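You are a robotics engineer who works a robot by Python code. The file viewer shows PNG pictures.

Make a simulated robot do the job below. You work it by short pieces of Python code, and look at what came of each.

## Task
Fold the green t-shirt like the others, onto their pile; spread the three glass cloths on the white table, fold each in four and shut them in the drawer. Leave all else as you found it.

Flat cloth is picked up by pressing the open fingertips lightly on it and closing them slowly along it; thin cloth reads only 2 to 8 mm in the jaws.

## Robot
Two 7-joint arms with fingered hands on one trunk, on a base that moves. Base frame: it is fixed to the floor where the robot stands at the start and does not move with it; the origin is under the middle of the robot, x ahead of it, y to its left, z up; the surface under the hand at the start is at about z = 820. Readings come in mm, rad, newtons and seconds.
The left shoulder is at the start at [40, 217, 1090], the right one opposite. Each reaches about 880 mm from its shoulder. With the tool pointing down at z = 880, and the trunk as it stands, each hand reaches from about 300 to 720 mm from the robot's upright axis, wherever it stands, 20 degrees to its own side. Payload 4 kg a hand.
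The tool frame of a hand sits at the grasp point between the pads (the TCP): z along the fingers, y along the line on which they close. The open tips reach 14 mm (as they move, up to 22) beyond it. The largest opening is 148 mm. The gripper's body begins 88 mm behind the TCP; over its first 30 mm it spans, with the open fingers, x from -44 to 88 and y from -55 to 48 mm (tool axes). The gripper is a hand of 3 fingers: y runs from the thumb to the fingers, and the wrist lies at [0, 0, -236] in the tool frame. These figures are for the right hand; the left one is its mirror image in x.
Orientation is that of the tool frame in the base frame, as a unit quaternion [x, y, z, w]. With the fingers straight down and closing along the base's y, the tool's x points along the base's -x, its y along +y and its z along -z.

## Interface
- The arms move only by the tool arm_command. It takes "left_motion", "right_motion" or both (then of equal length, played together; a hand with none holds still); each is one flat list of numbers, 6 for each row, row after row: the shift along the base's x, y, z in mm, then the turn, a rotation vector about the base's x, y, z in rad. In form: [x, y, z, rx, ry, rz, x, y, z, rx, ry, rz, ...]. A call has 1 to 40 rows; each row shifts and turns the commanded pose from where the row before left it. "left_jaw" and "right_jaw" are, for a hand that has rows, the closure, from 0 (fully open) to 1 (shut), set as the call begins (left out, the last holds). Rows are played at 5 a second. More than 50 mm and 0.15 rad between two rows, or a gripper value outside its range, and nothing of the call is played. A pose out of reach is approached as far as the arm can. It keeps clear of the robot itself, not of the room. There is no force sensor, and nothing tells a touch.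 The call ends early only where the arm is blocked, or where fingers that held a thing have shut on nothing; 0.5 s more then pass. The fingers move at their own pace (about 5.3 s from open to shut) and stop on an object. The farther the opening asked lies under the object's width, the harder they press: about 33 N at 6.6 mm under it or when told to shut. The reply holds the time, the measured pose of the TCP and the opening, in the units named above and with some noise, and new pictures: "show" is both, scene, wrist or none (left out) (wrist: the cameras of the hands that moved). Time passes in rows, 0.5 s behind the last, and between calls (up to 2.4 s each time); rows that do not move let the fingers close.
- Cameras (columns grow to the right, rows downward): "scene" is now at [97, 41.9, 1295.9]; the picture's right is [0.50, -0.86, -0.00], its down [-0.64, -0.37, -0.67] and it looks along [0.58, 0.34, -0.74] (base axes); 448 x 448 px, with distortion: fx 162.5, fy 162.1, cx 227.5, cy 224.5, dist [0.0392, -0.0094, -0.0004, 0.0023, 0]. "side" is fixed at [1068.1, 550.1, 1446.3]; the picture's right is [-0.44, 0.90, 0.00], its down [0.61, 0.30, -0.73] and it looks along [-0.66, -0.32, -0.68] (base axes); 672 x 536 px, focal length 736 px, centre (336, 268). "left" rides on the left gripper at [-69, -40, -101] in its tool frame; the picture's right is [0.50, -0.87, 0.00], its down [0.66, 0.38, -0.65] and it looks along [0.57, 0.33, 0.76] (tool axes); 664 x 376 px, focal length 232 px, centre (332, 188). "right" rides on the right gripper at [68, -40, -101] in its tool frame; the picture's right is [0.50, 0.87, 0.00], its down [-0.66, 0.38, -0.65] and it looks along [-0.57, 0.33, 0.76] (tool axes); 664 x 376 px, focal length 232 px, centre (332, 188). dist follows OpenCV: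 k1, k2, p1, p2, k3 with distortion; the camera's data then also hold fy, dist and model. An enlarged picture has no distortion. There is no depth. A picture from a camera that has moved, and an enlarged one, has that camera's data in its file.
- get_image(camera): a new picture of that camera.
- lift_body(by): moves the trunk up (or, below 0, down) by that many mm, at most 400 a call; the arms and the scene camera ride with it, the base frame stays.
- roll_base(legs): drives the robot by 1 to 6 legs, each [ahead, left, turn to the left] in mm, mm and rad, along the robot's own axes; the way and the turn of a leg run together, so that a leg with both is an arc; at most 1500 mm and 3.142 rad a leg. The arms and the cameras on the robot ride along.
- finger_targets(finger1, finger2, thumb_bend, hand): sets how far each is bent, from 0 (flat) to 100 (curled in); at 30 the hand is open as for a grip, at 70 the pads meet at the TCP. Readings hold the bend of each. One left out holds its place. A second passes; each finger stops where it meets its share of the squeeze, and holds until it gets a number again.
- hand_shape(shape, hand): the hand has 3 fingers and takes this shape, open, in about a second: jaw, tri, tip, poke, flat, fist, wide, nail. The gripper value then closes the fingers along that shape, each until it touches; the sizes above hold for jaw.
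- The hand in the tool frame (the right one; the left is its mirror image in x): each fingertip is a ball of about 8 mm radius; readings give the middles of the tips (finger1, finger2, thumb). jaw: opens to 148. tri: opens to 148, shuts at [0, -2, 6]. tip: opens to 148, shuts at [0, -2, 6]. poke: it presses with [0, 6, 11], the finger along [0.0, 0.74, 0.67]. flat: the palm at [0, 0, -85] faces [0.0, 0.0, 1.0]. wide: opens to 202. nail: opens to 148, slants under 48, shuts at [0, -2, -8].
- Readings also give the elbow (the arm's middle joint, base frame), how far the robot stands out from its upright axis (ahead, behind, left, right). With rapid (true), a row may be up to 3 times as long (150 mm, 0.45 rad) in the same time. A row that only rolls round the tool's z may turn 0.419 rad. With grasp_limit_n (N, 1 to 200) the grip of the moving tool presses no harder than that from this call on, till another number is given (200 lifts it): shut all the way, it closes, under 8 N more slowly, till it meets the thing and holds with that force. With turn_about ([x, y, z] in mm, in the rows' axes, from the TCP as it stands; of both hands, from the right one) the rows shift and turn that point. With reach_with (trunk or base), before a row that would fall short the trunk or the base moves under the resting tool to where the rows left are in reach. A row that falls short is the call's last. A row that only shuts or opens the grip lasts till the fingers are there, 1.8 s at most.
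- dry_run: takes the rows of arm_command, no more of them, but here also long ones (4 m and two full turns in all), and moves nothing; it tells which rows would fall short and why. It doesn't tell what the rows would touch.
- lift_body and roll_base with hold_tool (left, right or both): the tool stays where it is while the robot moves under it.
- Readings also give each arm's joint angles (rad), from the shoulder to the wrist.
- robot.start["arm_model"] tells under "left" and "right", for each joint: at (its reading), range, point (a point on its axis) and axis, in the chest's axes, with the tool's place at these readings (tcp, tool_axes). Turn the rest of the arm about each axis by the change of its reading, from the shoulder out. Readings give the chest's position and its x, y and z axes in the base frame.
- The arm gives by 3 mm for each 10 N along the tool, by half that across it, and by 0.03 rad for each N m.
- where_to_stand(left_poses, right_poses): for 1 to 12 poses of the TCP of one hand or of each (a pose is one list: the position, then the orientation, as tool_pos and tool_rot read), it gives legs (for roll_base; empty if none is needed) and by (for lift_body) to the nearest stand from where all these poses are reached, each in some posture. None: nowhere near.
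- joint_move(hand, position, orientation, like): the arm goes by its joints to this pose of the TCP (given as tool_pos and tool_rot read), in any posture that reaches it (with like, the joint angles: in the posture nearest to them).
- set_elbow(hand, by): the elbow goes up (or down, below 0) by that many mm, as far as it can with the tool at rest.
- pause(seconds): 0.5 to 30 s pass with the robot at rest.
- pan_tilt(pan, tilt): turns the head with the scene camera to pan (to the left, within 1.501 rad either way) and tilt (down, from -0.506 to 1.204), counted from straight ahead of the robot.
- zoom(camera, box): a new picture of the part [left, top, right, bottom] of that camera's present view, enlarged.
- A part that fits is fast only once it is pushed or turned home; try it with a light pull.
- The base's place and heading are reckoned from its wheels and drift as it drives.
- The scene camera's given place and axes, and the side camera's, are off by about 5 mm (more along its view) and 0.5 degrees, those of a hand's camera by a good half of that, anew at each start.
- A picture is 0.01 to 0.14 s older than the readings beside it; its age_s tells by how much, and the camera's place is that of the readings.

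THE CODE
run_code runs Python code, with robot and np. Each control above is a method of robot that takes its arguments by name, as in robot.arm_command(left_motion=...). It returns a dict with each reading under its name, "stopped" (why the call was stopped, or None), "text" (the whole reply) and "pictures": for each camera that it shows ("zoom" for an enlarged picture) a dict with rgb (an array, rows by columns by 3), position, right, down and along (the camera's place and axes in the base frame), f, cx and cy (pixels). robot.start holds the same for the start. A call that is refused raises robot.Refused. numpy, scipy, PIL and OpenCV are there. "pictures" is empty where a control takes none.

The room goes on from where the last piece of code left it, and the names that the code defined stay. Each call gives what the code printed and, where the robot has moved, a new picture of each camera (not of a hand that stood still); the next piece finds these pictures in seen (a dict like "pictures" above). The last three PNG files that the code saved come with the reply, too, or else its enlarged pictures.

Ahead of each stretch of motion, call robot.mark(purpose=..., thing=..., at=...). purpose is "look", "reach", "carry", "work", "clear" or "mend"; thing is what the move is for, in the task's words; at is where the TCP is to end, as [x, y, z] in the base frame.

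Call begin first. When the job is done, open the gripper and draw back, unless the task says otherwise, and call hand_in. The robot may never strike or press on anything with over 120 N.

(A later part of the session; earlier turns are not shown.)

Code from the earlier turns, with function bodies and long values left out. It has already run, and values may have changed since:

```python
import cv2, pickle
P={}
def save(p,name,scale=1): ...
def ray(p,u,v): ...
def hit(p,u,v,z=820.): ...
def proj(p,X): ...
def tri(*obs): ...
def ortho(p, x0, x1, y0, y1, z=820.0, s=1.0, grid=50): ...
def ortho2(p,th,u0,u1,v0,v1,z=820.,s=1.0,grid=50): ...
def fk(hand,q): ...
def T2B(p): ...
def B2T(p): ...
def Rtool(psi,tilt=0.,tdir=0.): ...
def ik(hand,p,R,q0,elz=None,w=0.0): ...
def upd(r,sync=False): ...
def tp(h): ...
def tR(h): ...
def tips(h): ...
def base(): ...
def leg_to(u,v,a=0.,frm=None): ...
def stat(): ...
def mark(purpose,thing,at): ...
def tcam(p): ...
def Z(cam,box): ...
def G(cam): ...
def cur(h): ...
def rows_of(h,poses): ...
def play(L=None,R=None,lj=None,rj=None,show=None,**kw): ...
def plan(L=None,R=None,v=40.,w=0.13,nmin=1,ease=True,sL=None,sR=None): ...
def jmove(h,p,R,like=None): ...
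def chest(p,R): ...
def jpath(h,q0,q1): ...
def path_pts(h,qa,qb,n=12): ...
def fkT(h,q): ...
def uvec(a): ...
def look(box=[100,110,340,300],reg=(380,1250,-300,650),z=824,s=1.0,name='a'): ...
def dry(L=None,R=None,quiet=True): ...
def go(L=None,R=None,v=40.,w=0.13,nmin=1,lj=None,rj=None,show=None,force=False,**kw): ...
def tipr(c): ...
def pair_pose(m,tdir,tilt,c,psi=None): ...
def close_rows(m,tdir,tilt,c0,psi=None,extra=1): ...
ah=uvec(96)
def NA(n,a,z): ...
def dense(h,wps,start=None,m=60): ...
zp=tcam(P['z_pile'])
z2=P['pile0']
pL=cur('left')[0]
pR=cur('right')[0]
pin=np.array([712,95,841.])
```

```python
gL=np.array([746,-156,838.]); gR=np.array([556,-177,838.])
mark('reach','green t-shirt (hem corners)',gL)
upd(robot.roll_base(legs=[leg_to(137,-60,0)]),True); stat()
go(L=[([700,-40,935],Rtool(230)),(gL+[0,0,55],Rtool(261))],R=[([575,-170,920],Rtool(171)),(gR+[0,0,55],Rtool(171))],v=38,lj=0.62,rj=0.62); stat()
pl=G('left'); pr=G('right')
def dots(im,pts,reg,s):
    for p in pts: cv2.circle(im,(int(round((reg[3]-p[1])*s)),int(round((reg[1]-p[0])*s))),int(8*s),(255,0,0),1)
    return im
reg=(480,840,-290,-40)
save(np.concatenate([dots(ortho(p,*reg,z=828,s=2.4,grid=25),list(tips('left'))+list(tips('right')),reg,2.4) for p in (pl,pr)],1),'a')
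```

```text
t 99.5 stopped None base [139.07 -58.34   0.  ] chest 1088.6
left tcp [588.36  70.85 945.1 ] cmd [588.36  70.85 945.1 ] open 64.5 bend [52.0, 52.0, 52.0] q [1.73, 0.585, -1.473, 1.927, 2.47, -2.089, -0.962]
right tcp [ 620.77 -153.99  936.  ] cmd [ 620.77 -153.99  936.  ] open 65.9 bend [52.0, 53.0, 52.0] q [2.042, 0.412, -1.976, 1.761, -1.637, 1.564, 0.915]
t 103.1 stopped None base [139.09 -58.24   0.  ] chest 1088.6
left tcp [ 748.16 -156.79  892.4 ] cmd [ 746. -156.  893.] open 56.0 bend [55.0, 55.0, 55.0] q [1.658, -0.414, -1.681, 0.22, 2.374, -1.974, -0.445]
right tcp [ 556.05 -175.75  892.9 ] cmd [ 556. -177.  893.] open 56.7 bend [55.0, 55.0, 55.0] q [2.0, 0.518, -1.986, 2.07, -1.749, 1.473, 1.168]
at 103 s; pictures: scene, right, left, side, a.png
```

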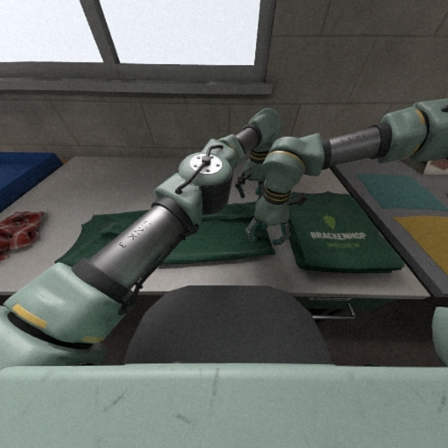

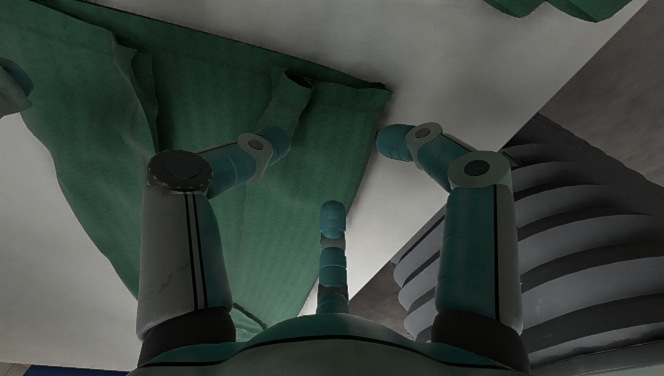

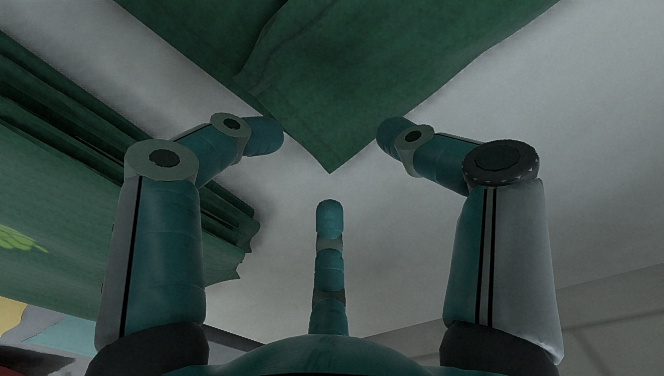

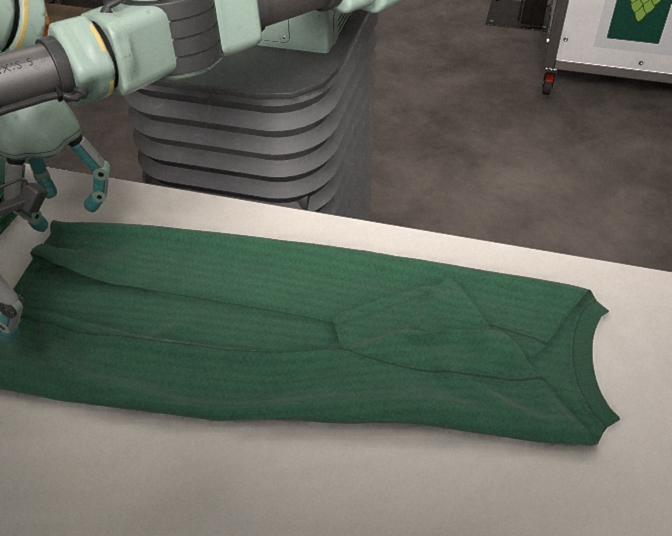

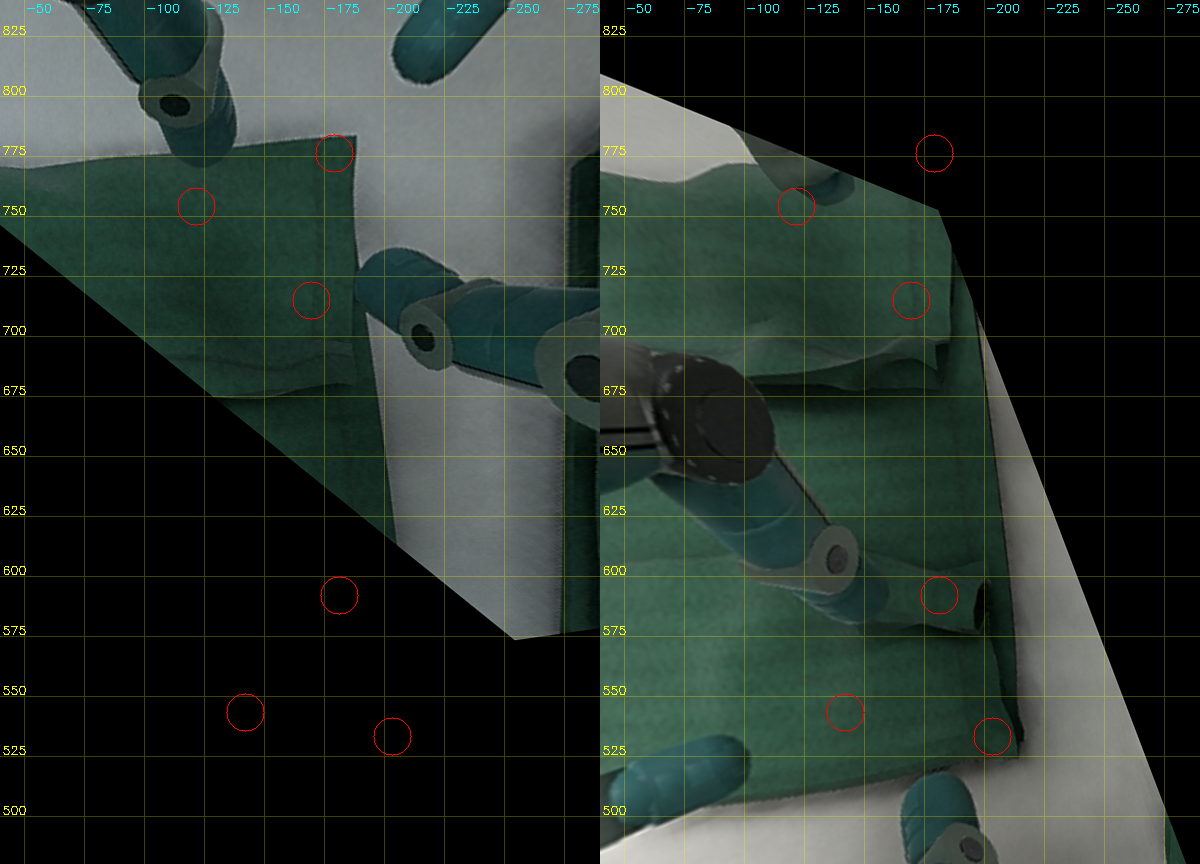

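```python
gL=np.array([744,-156,837.5]); gR=np.array([555,-178,837.5]); RL=Rtool(261); RR=Rtool(171)
a,b=plan(L=[gL+[0,0,8]],R=[gR+[0,0,8]],v=25); a+=[(gL+[0,0,z],RL) for z in (3,0)]; b+=[(gR+[0,0,z],RR) for z in (3,0)]
assert dry(a,b); play(a,b); stat()
n=11
a=[(gL+uvec(141)*12*min(1,(i+1)/10),RL) for i in range(n)]; b=[(gR+uvec(51)*12*min(1,(i+1)/10),RR) for i in range(n)]
mark('work','green t-shirt (pinch the hem)',a[-1][0])
play(a,b,lj=1,rj=1); stat()
mark('work','green t-shirt (fold in half)',[690,420,860])
go(L=[cur('left')[0]+[1,10,30],cur('left')[0]+[-2,45,75]],R=[cur('right')[0]+[-3,10,30],cur('right')[0]+[-9,45,75]],v=25); stat()
save(Z('scene',[170,160,320,310]),'a',2)
```

```text
t 104.2 stopped None base [139.09 -58.24   0.  ] chest 1087.8
left tcp [ 745.87 -157.04  838.6 ] cmd [ 744.  -156.   837.5] open 56.0 bend [55.0, 55.0, 55.0] q [1.569, -0.354, -1.665, 0.367, 2.244, -1.861, -0.417]
right tcp [ 554.73 -176.7   839.4 ] cmd [ 555.  -178.   837.5] open 56.7 bend [55.0, 55.0, 55.0] q [1.902, 0.504, -2.044, 2.084, -1.85, 1.388, 1.253]
t 107.0 stopped None base [139.09 -58.24   0.  ] chest 1087.8
left tcp [ 735.13 -147.61  838.7 ] cmd [ 734.67 -148.45  837.5 ] open 3.6 bend [68.0, 68.0, 70.0] q [1.585, -0.232, -1.677, 0.644, 2.239, -1.833, -0.276]
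right tcp [ 563.22 -166.59  839.6 ] cmd [ 562.55 -168.67  837.5 ] open 9.1 bend [68.0, 69.0, 69.0] q [1.894, 0.476, -2.035, 2.042, -1.84, 1.389, 1.241]
t 109.3 stopped None base [139.09 -58.24   0.  ] chest 1087.7
left tcp [ 732.52 -101.68  912.2 ] cmd [ 732.67 -103.45  912.5 ] open 3.8 bend [68.0, 69.0, 70.0] q [1.71, -0.065, -1.632, 0.88, 2.36, -1.96, -0.145]
right tcp [ 554.01 -121.46  912.7 ] cmd [ 553.55 -123.67  912.5 ] open 9.0 bend [69.0, 70.0, 69.0] q [2.007, 0.384, -1.913, 2.002, -1.7, 1.503, 1.223]
at 109 s; pictures: scene, right, left, side, a.png
```

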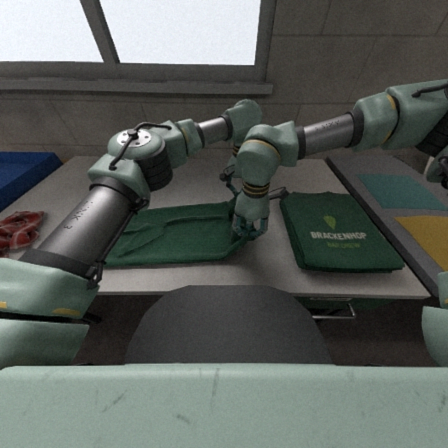

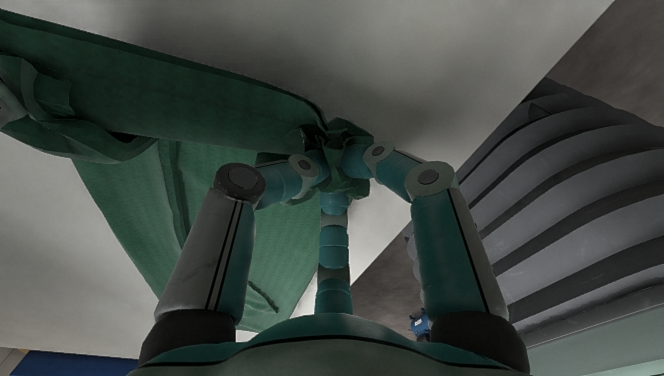

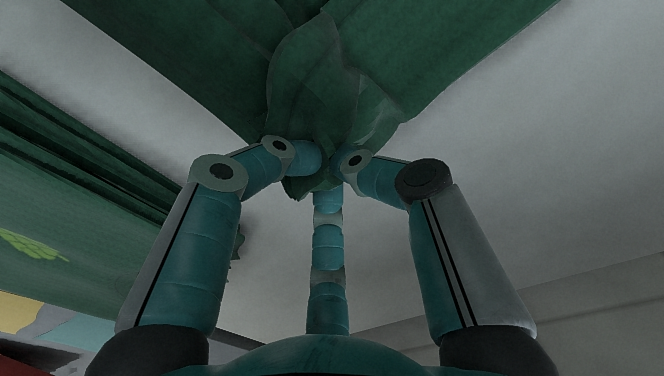

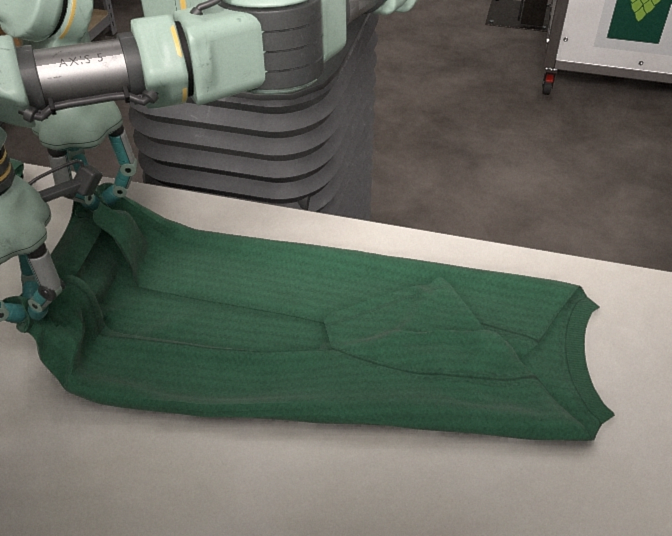

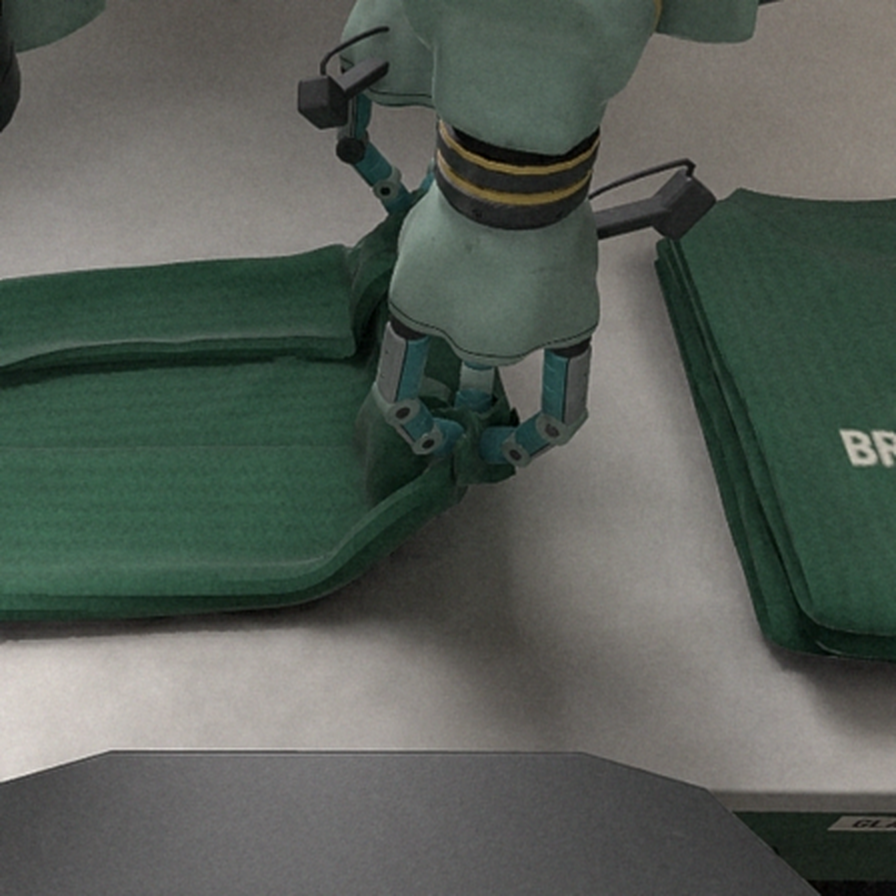

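```python
F=np.array([620,125,838.]); half=np.array([89.3,9.8,0])
def arc(d,h): return F+ah*d+[0,0,h]
a,b=plan(L=[arc(-222,145)+half,arc(-180,205)+half],R=[arc(-222,145)-half,arc(-180,205)-half],v=35)
assert dry(a,b); play(a,b); stat()
b0=base(); upd(robot.roll_base(legs=[leg_to(b0[0]+ah[0]*360,b0[1]+ah[1]*360,0)]),True); stat()
save(ortho(G('side'),380,1000,-300,650,z=828),'b')
```

```text
t 111.1 stopped None base [139.09 -58.24   0.  ] chest 1087.7
left tcp [ 727.98  -41.57 1043.2 ] cmd [ 728.12  -44.21 1043.  ] open 3.8 bend [68.0, 69.0, 70.0] q [1.925, 0.042, -1.599, 0.874, 2.649, -2.234, -0.07]
right tcp [ 550.4   -61.34 1043.2 ] cmd [ 549.52  -63.81 1043.  ] open 9.0 bend [69.0, 69.0, 69.0] q [2.211, 0.232, -1.775, 1.742, -1.497, 1.74, 1.028]
t 113.9 stopped None base [102.18 290.68  -0.  ] chest 1087.8
left tcp [ 690.44  308.29 1043.2 ] cmd [ 690.44  308.29 1043.2 ] open 3.8 bend [68.0, 69.0, 70.0] q [1.925, 0.04, -1.599, 0.874, 2.649, -2.236, -0.07]
right tcp [ 512.9   289.23 1043.4 ] cmd [ 512.9   289.23 1043.4 ] open 9.0 bend [69.0, 70.0, 69.0] q [2.211, 0.232, -1.775, 1.744, -1.499, 1.74, 1.03]
at 114 s; pictures: scene, right, left, side, b.png
```

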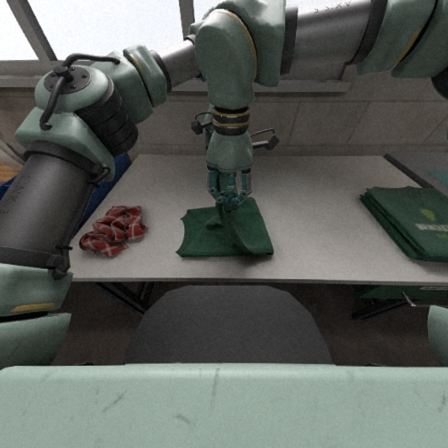

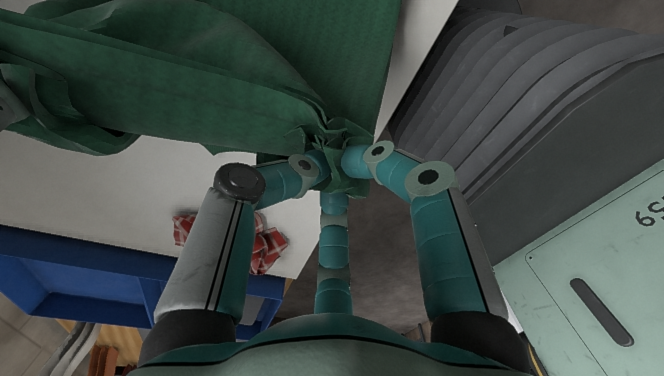

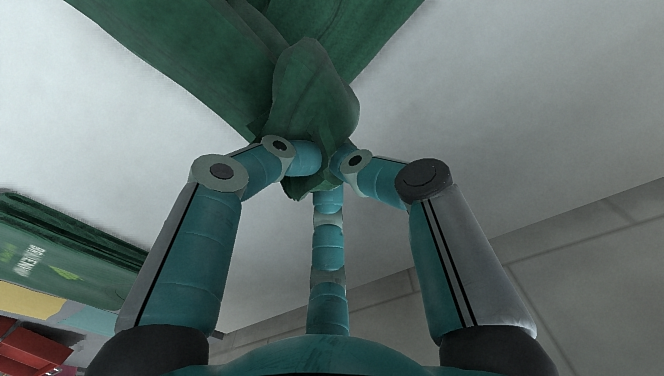

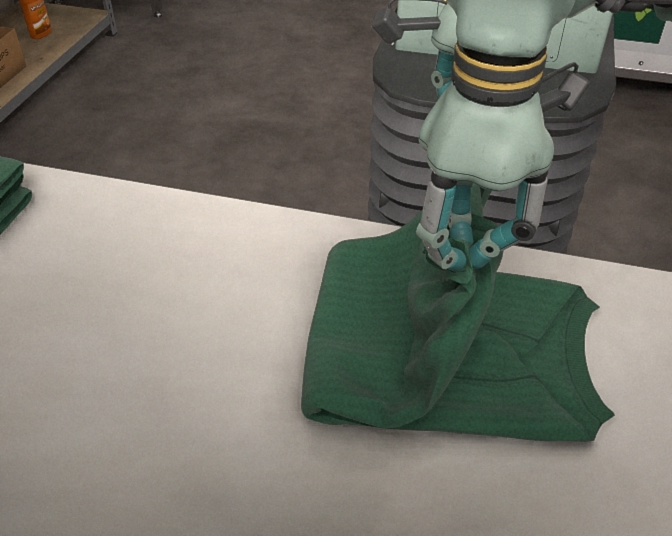

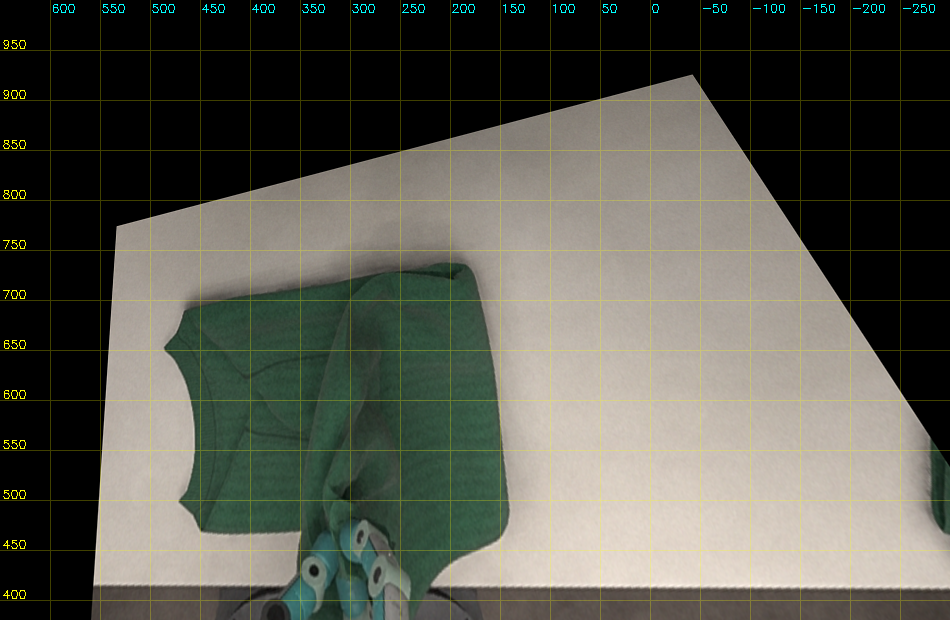

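```python
E=np.array([583,422,866.])
ok=False
for tl,trr in ((45,40),(45,30),(40,22),(35,15)):
    a,b=plan(L=[(E+half,Rtool(261,tl,276))],R=[(E-half,Rtool(171,trr,276))],v=30)
    if dry(a,b): ok=True; print(tl,trr); break
if ok:
    play(a,b); stat()
    save(ortho(G('side'),380,800,50,600,z=835,s=1.6),'b'); save(Z('scene',[140,150,300,310]),'a',2)
```

```text
dry: right hand would fall short: row 8, 9 (row 8: joint 2, 6 at its end (1 is at the shoulder); short by 17.0 mm and 0.052 rad; no clear posture reaches the last pose from here; it does with the base 71.0 mm ahead and 71.0 to the left; it does with the tool turned by [0.192, 0.157, -0.087] rad about the base axes; with reach_with the robot looks for a place from which the rows are in reach)
left 
45 30
t 118.6 stopped None base [102.16 290.58  -0.  ] chest 1087.9
left tcp [672.5  431.52 865.6 ] cmd [672.3 431.8 866. ] open 4.1 bend [68.0, 69.0, 70.0] q [1.187, 0.75, -1.087, 1.496, 2.257, -1.44, -0.712]
right tcp [493.68 411.71 865.7 ] cmd [493.7 412.2 866. ] open 9.0 bend [69.0, 70.0, 69.0] q [1.557, -0.405, -1.609, 1.244, -2.866, 2.834, 0.525]
at 119 s; pictures: scene, right, left, side, b.png, a.png
```

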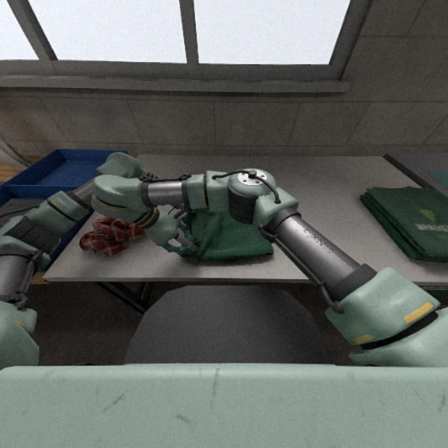

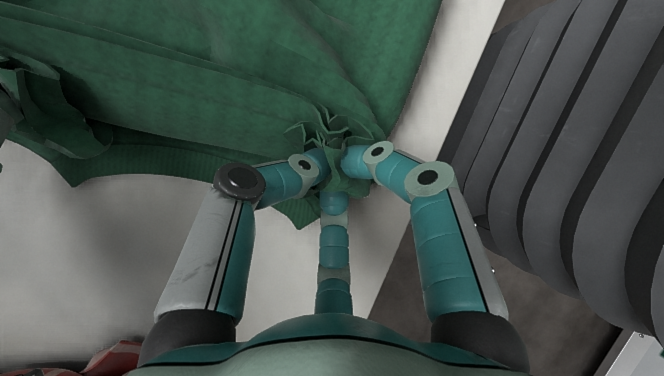

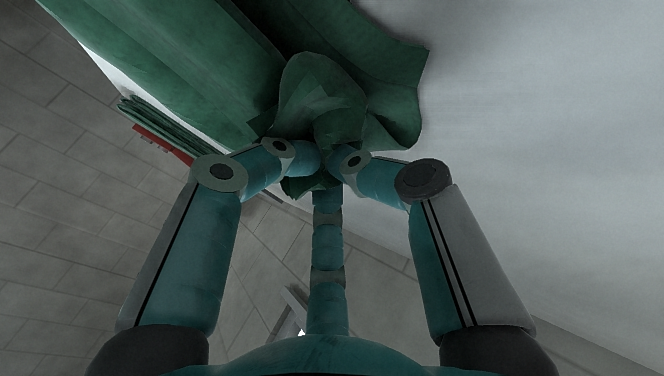

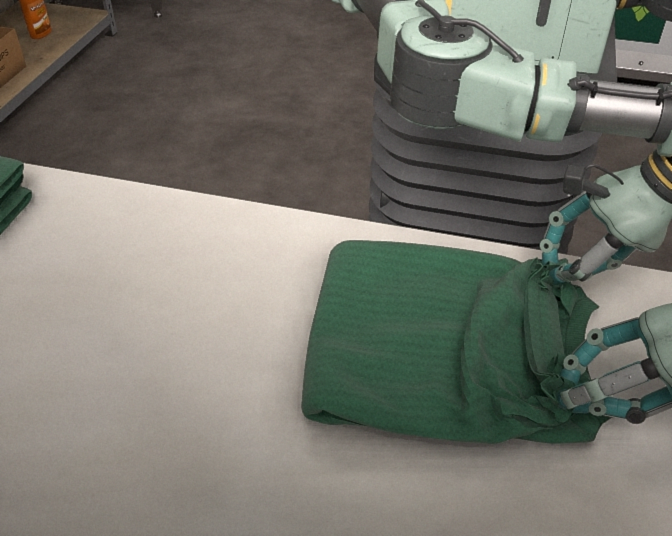

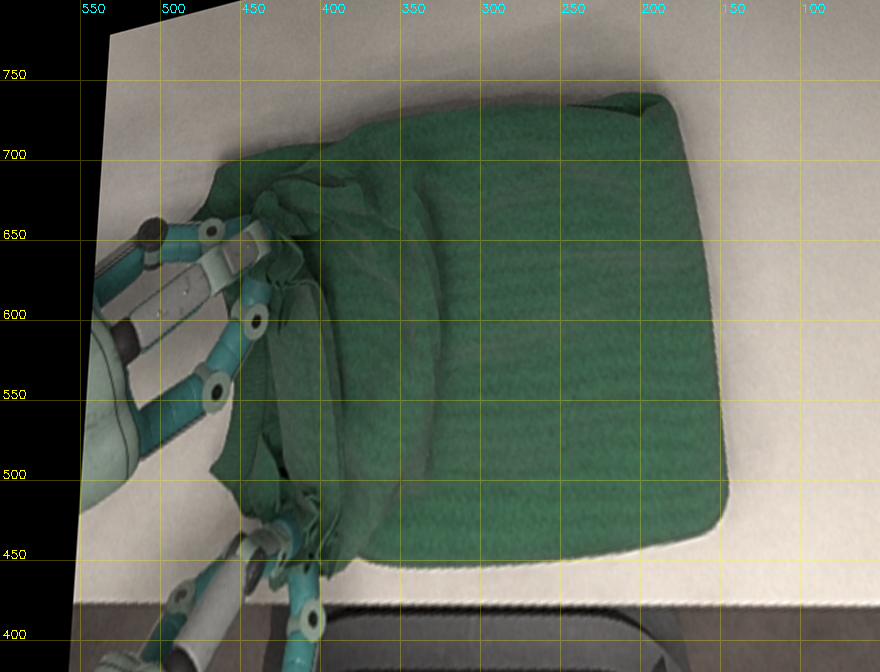

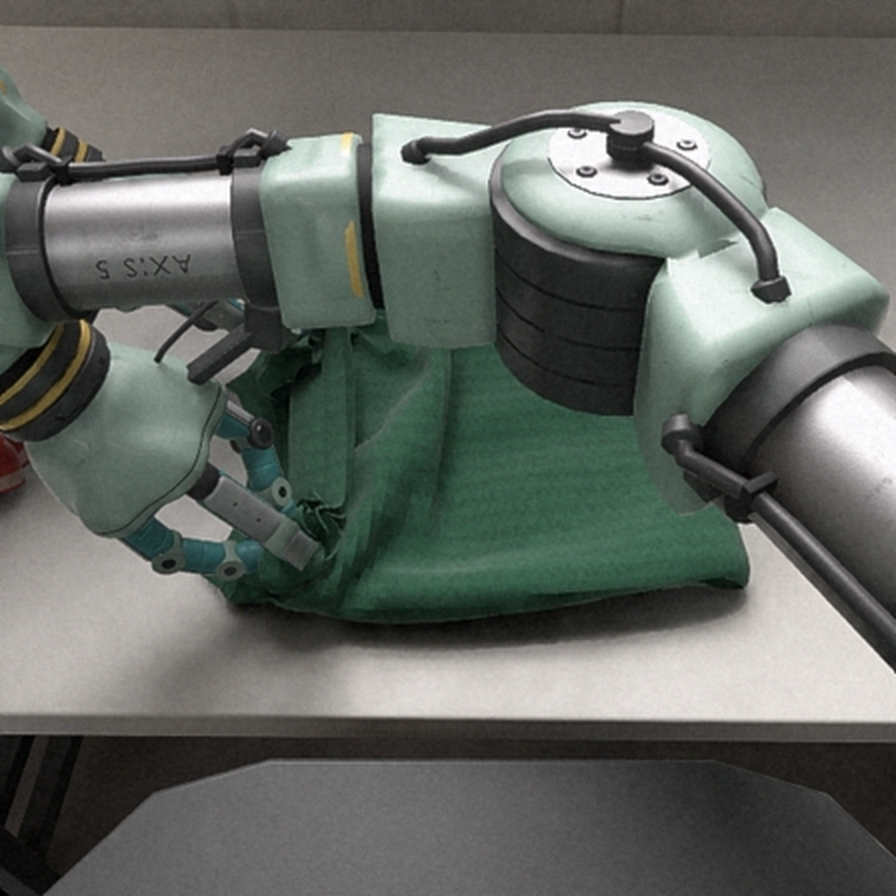

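```python
pL=cur('left')[0]; pR=cur('right')[0]
d1=np.array([8,16,-4.])
go(L=[(pL+d1+[4,0,0],Rtool(261,40,276))],R=[(pR+d1,Rtool(171,22,276))],v=12)
mark('clear','green t-shirt',pL+[5,80,80])
pL=cur('left')[0]; pR=cur('right')[0]
go(L=[(pL+[0,12,-4],Rtool(261,15,276))],R=[(pR+[0,10,-4],Rtool(171,6,276))],nmin=7,lj=0.7,rj=0.7)
go(L=[(pL+[-3,45,-8],Rtool(261)),pL+[-6,72,-9]],R=[(pR+[-3,42,-8],Rtool(171)),pR+[-6,68,-9]],v=18)
go(L=[pL+[-6,78,45],pL+[0,20,105]],R=[pR+[-6,70,45],pR+[0,-40,100]],v=35); stat()
save(ortho(G('side'),380,800,50,600,z=835,s=1.6),'b'); save(Z('side',[280,190,660,490]),'a',1.5)
```

```text
t 125.7 stopped None base [102.16 290.58  -0.  ] chest 1088.3
left tcp [684.47 467.36 966.8 ] cmd [684.3 467.8 967. ] open 45.2 bend [58.0, 58.0, 58.0] q [1.784, 0.482, -1.567, 1.309, 2.456, -2.122, -0.157]
right tcp [501.54 387.05 961.  ] cmd [501.7 388.2 962. ] open 45.6 bend [58.0, 58.0, 57.0] q [1.653, -0.031, -1.306, 1.66, -2.307, 2.3, 1.028]
at 126 s; pictures: scene, right, left, side, b.png, a.png
```

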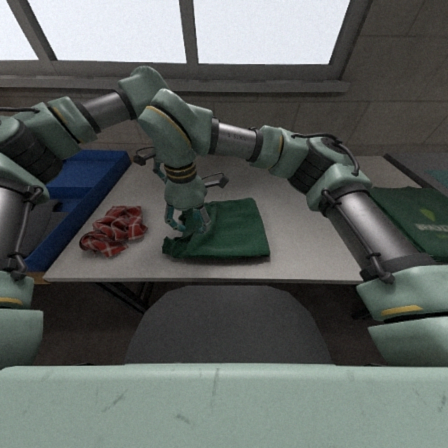

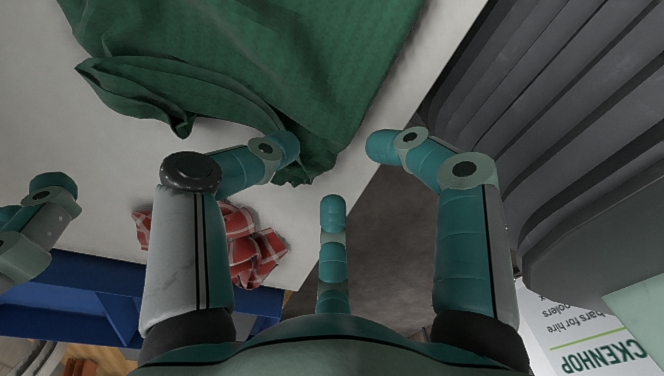

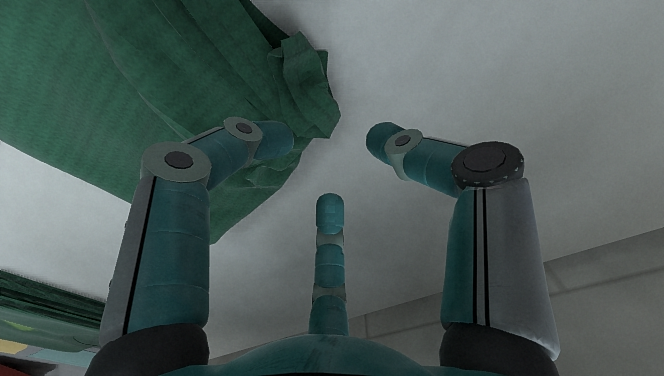

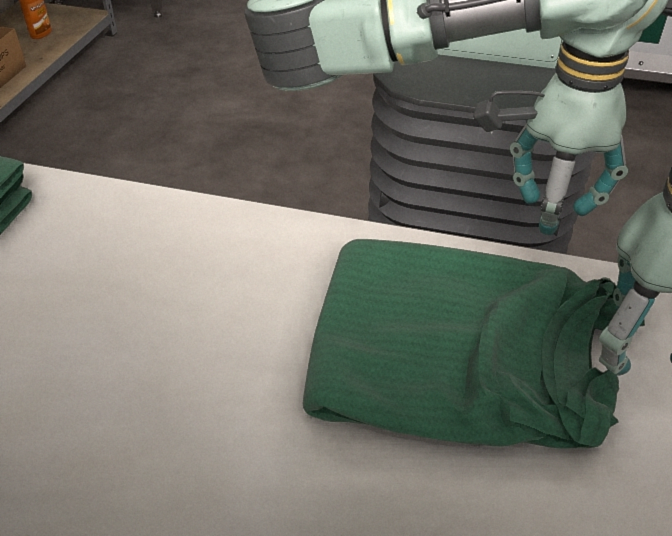

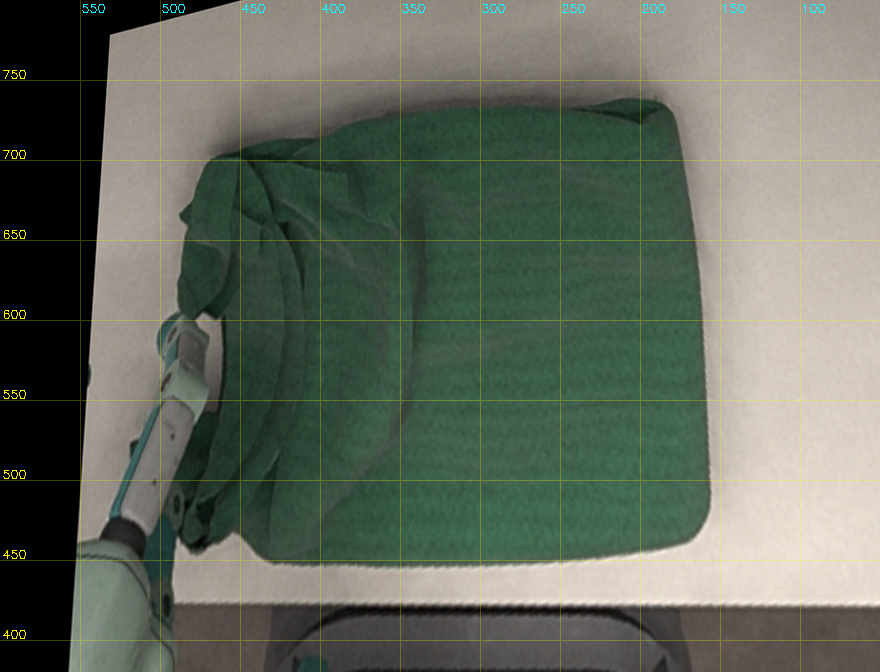

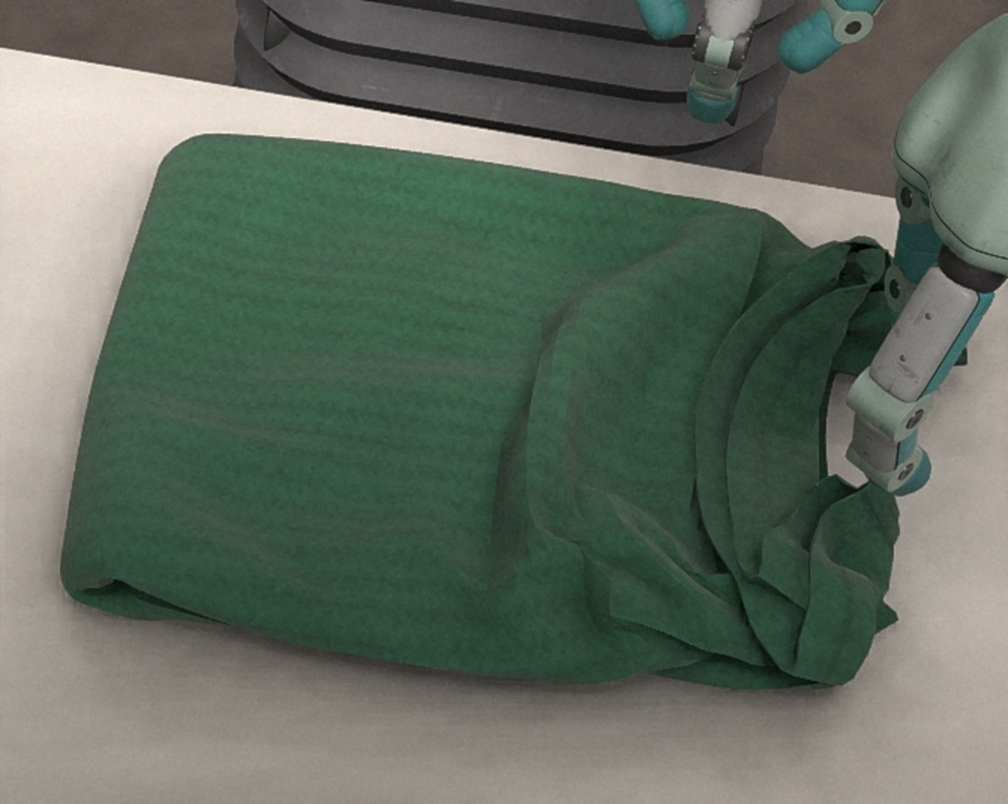

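```python
mark('reach','green t-shirt (folded end)',[695,195,930])
go(L=[([697,200,945],Rtool(216))],R=[([500,178,940],Rtool(216))],v=40,lj=0.58,rj=0.58); stat()
za=Z('scene',[140,180,250,290]); save(za,'a',2)
zs=Z('side',[440,230,672,470]); save(zs,'b',1.5)
save(ortho(G('side'),380,800,50,600,z=850,s=1.6),'c')
```

```text
t 127.8 stopped None base [102.16 290.58  -0.  ] chest 1089.8
left tcp [699.24 197.32 944.7 ] cmd [697. 200. 945.] open 61.7 bend [53.0, 53.0, 53.0] q [1.691, -0.304, -1.363, 0.478, 2.231, -2.18, -0.96]
right tcp [499.53 175.11 939.6 ] cmd [500. 178. 940.] open 63.0 bend [53.0, 53.0, 53.0] q [1.672, 0.569, -1.386, 2.115, -2.124, 2.149, 0.19]
at 128 s; pictures: scene, right, left, side, a.png, b.png, c.png
```

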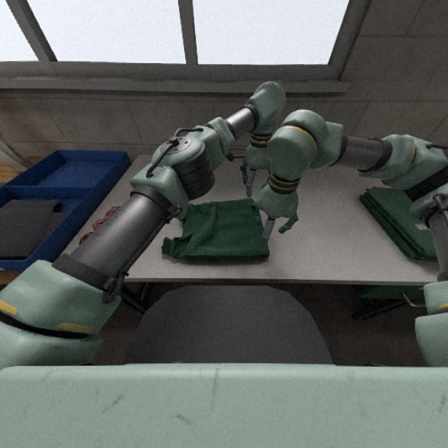

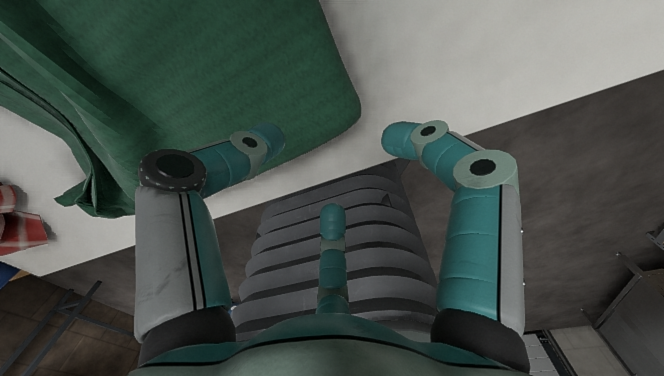

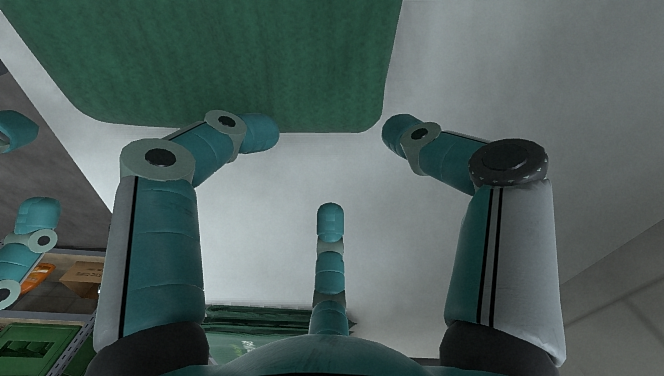

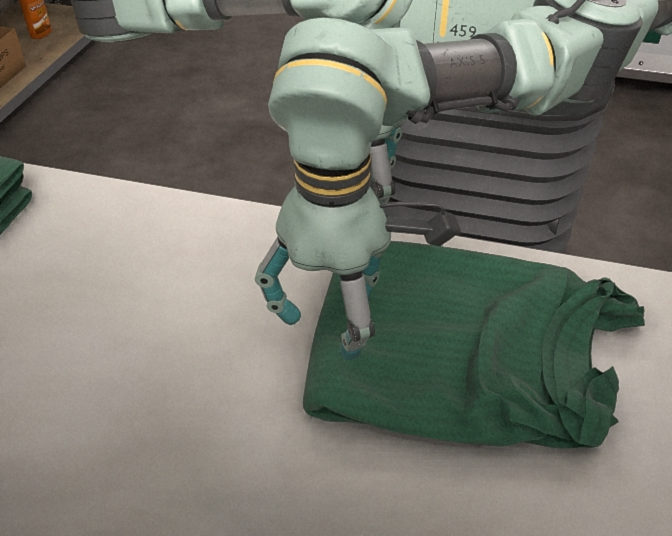

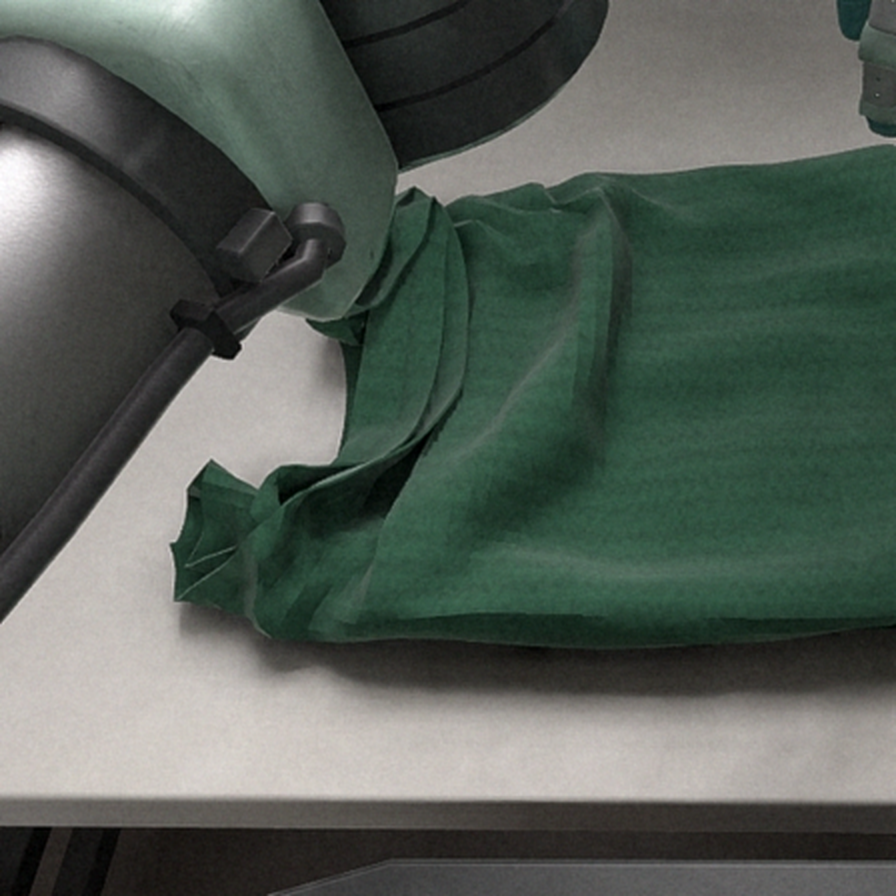

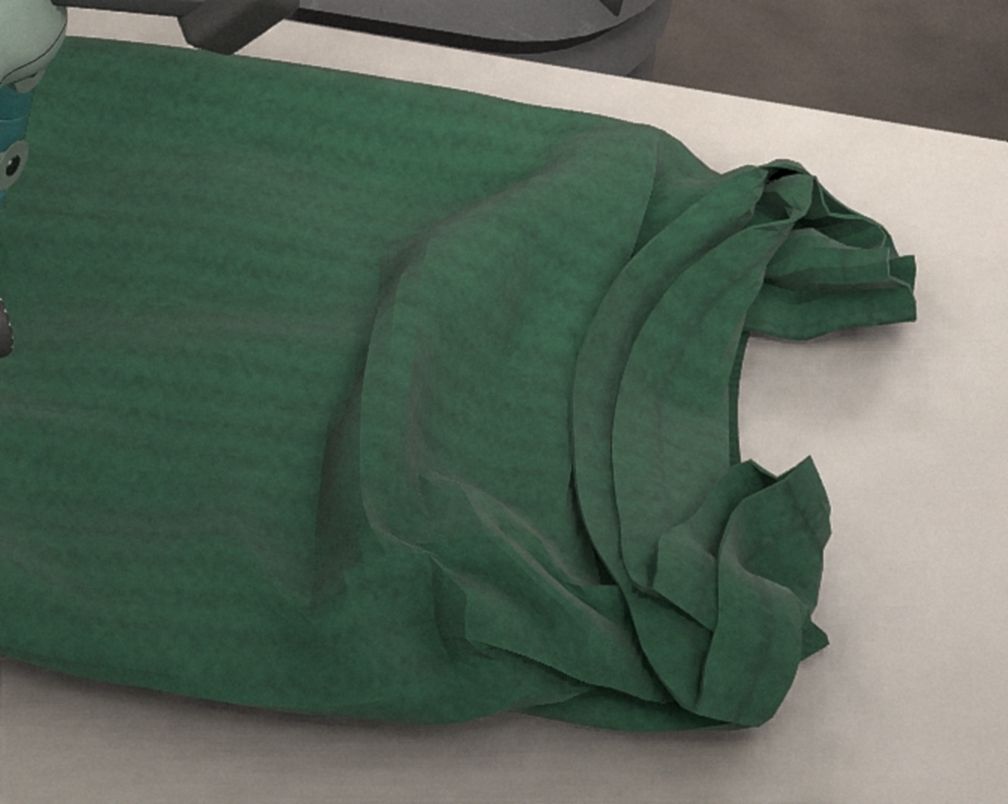

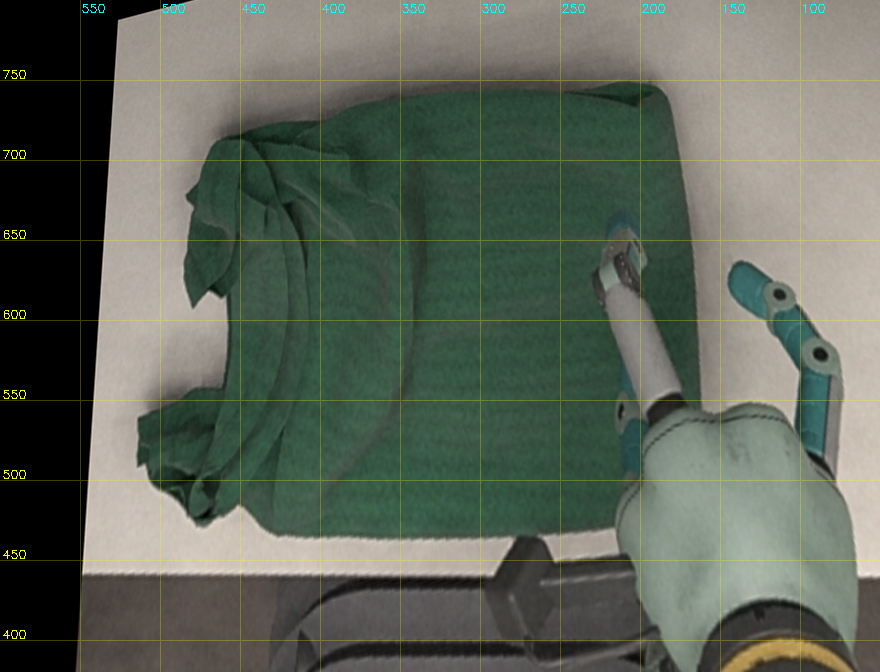

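```python
R216=Rtool(216)
gR=np.array([503,178,844.])
mark('reach','green t-shirt (folded end)',gR)
a,b=plan(L=[[610,330,935],[588,378,885]],R=[gR+[0,0,50],gR+[0,0,8]],v=30); a+=[(np.array([587,381,873.]),R216),(np.array([587,383,864.]),R216)]; b+=[(gR+[0,0,3],R216),(gR,R216)]
assert dry(a,b); play(a,b,lj=0.45,rj=0.675); stat()
mark('work','green t-shirt (pinch the fold)',gR+[0,8,0])
play(None,[(gR+ah*8*min(1,(i+1)/9),R216) for i in range(10)],rj=1); stat()
mark('work','green t-shirt (smooth the hem)',[572,532,843])
go(L=[[585,405,858],[579,465,851],[572,532,843]],v=22)
mark('reach','green t-shirt (folded end)',[697,200,844])
go(L=[[575,530,885],[640,370,940],[699,201,915]],v=40,lj=0.675); stat()
za=Z('scene',[140,180,290,290]); save(za,'a',2)
save(ortho(G('side'),380,800,50,600,z=845,s=1.6),'c')
```

```text
t 131.3 stopped None base [102.16 290.58  -0.  ] chest 1089.8
left tcp [587.34 381.98 864.  ] cmd [587. 383. 864.] open 80.9 bend [48.0, 48.0, 48.0] q [1.511, 0.456, -1.449, 1.778, 2.231, -2.066, -0.492]
right tcp [502.77 176.5  843.6 ] cmd [503. 178. 844.] open 47.7 bend [57.0, 57.0, 57.0] q [1.487, 0.579, -1.494, 2.14, -2.285, 2.005, 0.258]
t 135.2 stopped None base [102.16 290.58  -0.  ] chest 1089.8
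left tcp [587.26 382.1  864.  ] cmd [587. 383. 864.] open 81.1 bend [48.0, 48.0, 48.0] q [1.511, 0.456, -1.449, 1.778, 2.231, -2.066, -0.492]
right tcp [501.73 183.44 844.8 ] cmd [502.16 185.96 844.  ] open 6.2 bend [69.0, 69.0, 68.0] q [1.489, 0.559, -1.494, 2.135, -2.283, 2.011, 0.271]
t 140.3 stopped None base [102.16 290.58  -0.  ] chest 1088.0
left tcp [701.09 199.4  914.5 ] cmd [699. 201. 915.] open 47.6 bend [57.0, 57.0, 57.0] q [1.635, -0.279, -1.37, 0.534, 2.173, -2.128, -0.967]
right tcp [501.51 183.89 844.7 ] cmd [502.16 185.96 844.  ] open 6.2 bend [69.0, 69.0, 68.0] q [1.492, 0.555, -1.491, 2.135, -2.281, 2.014, 0.272]
at 140 s; pictures: scene, right, left, side, a.png, c.png
```

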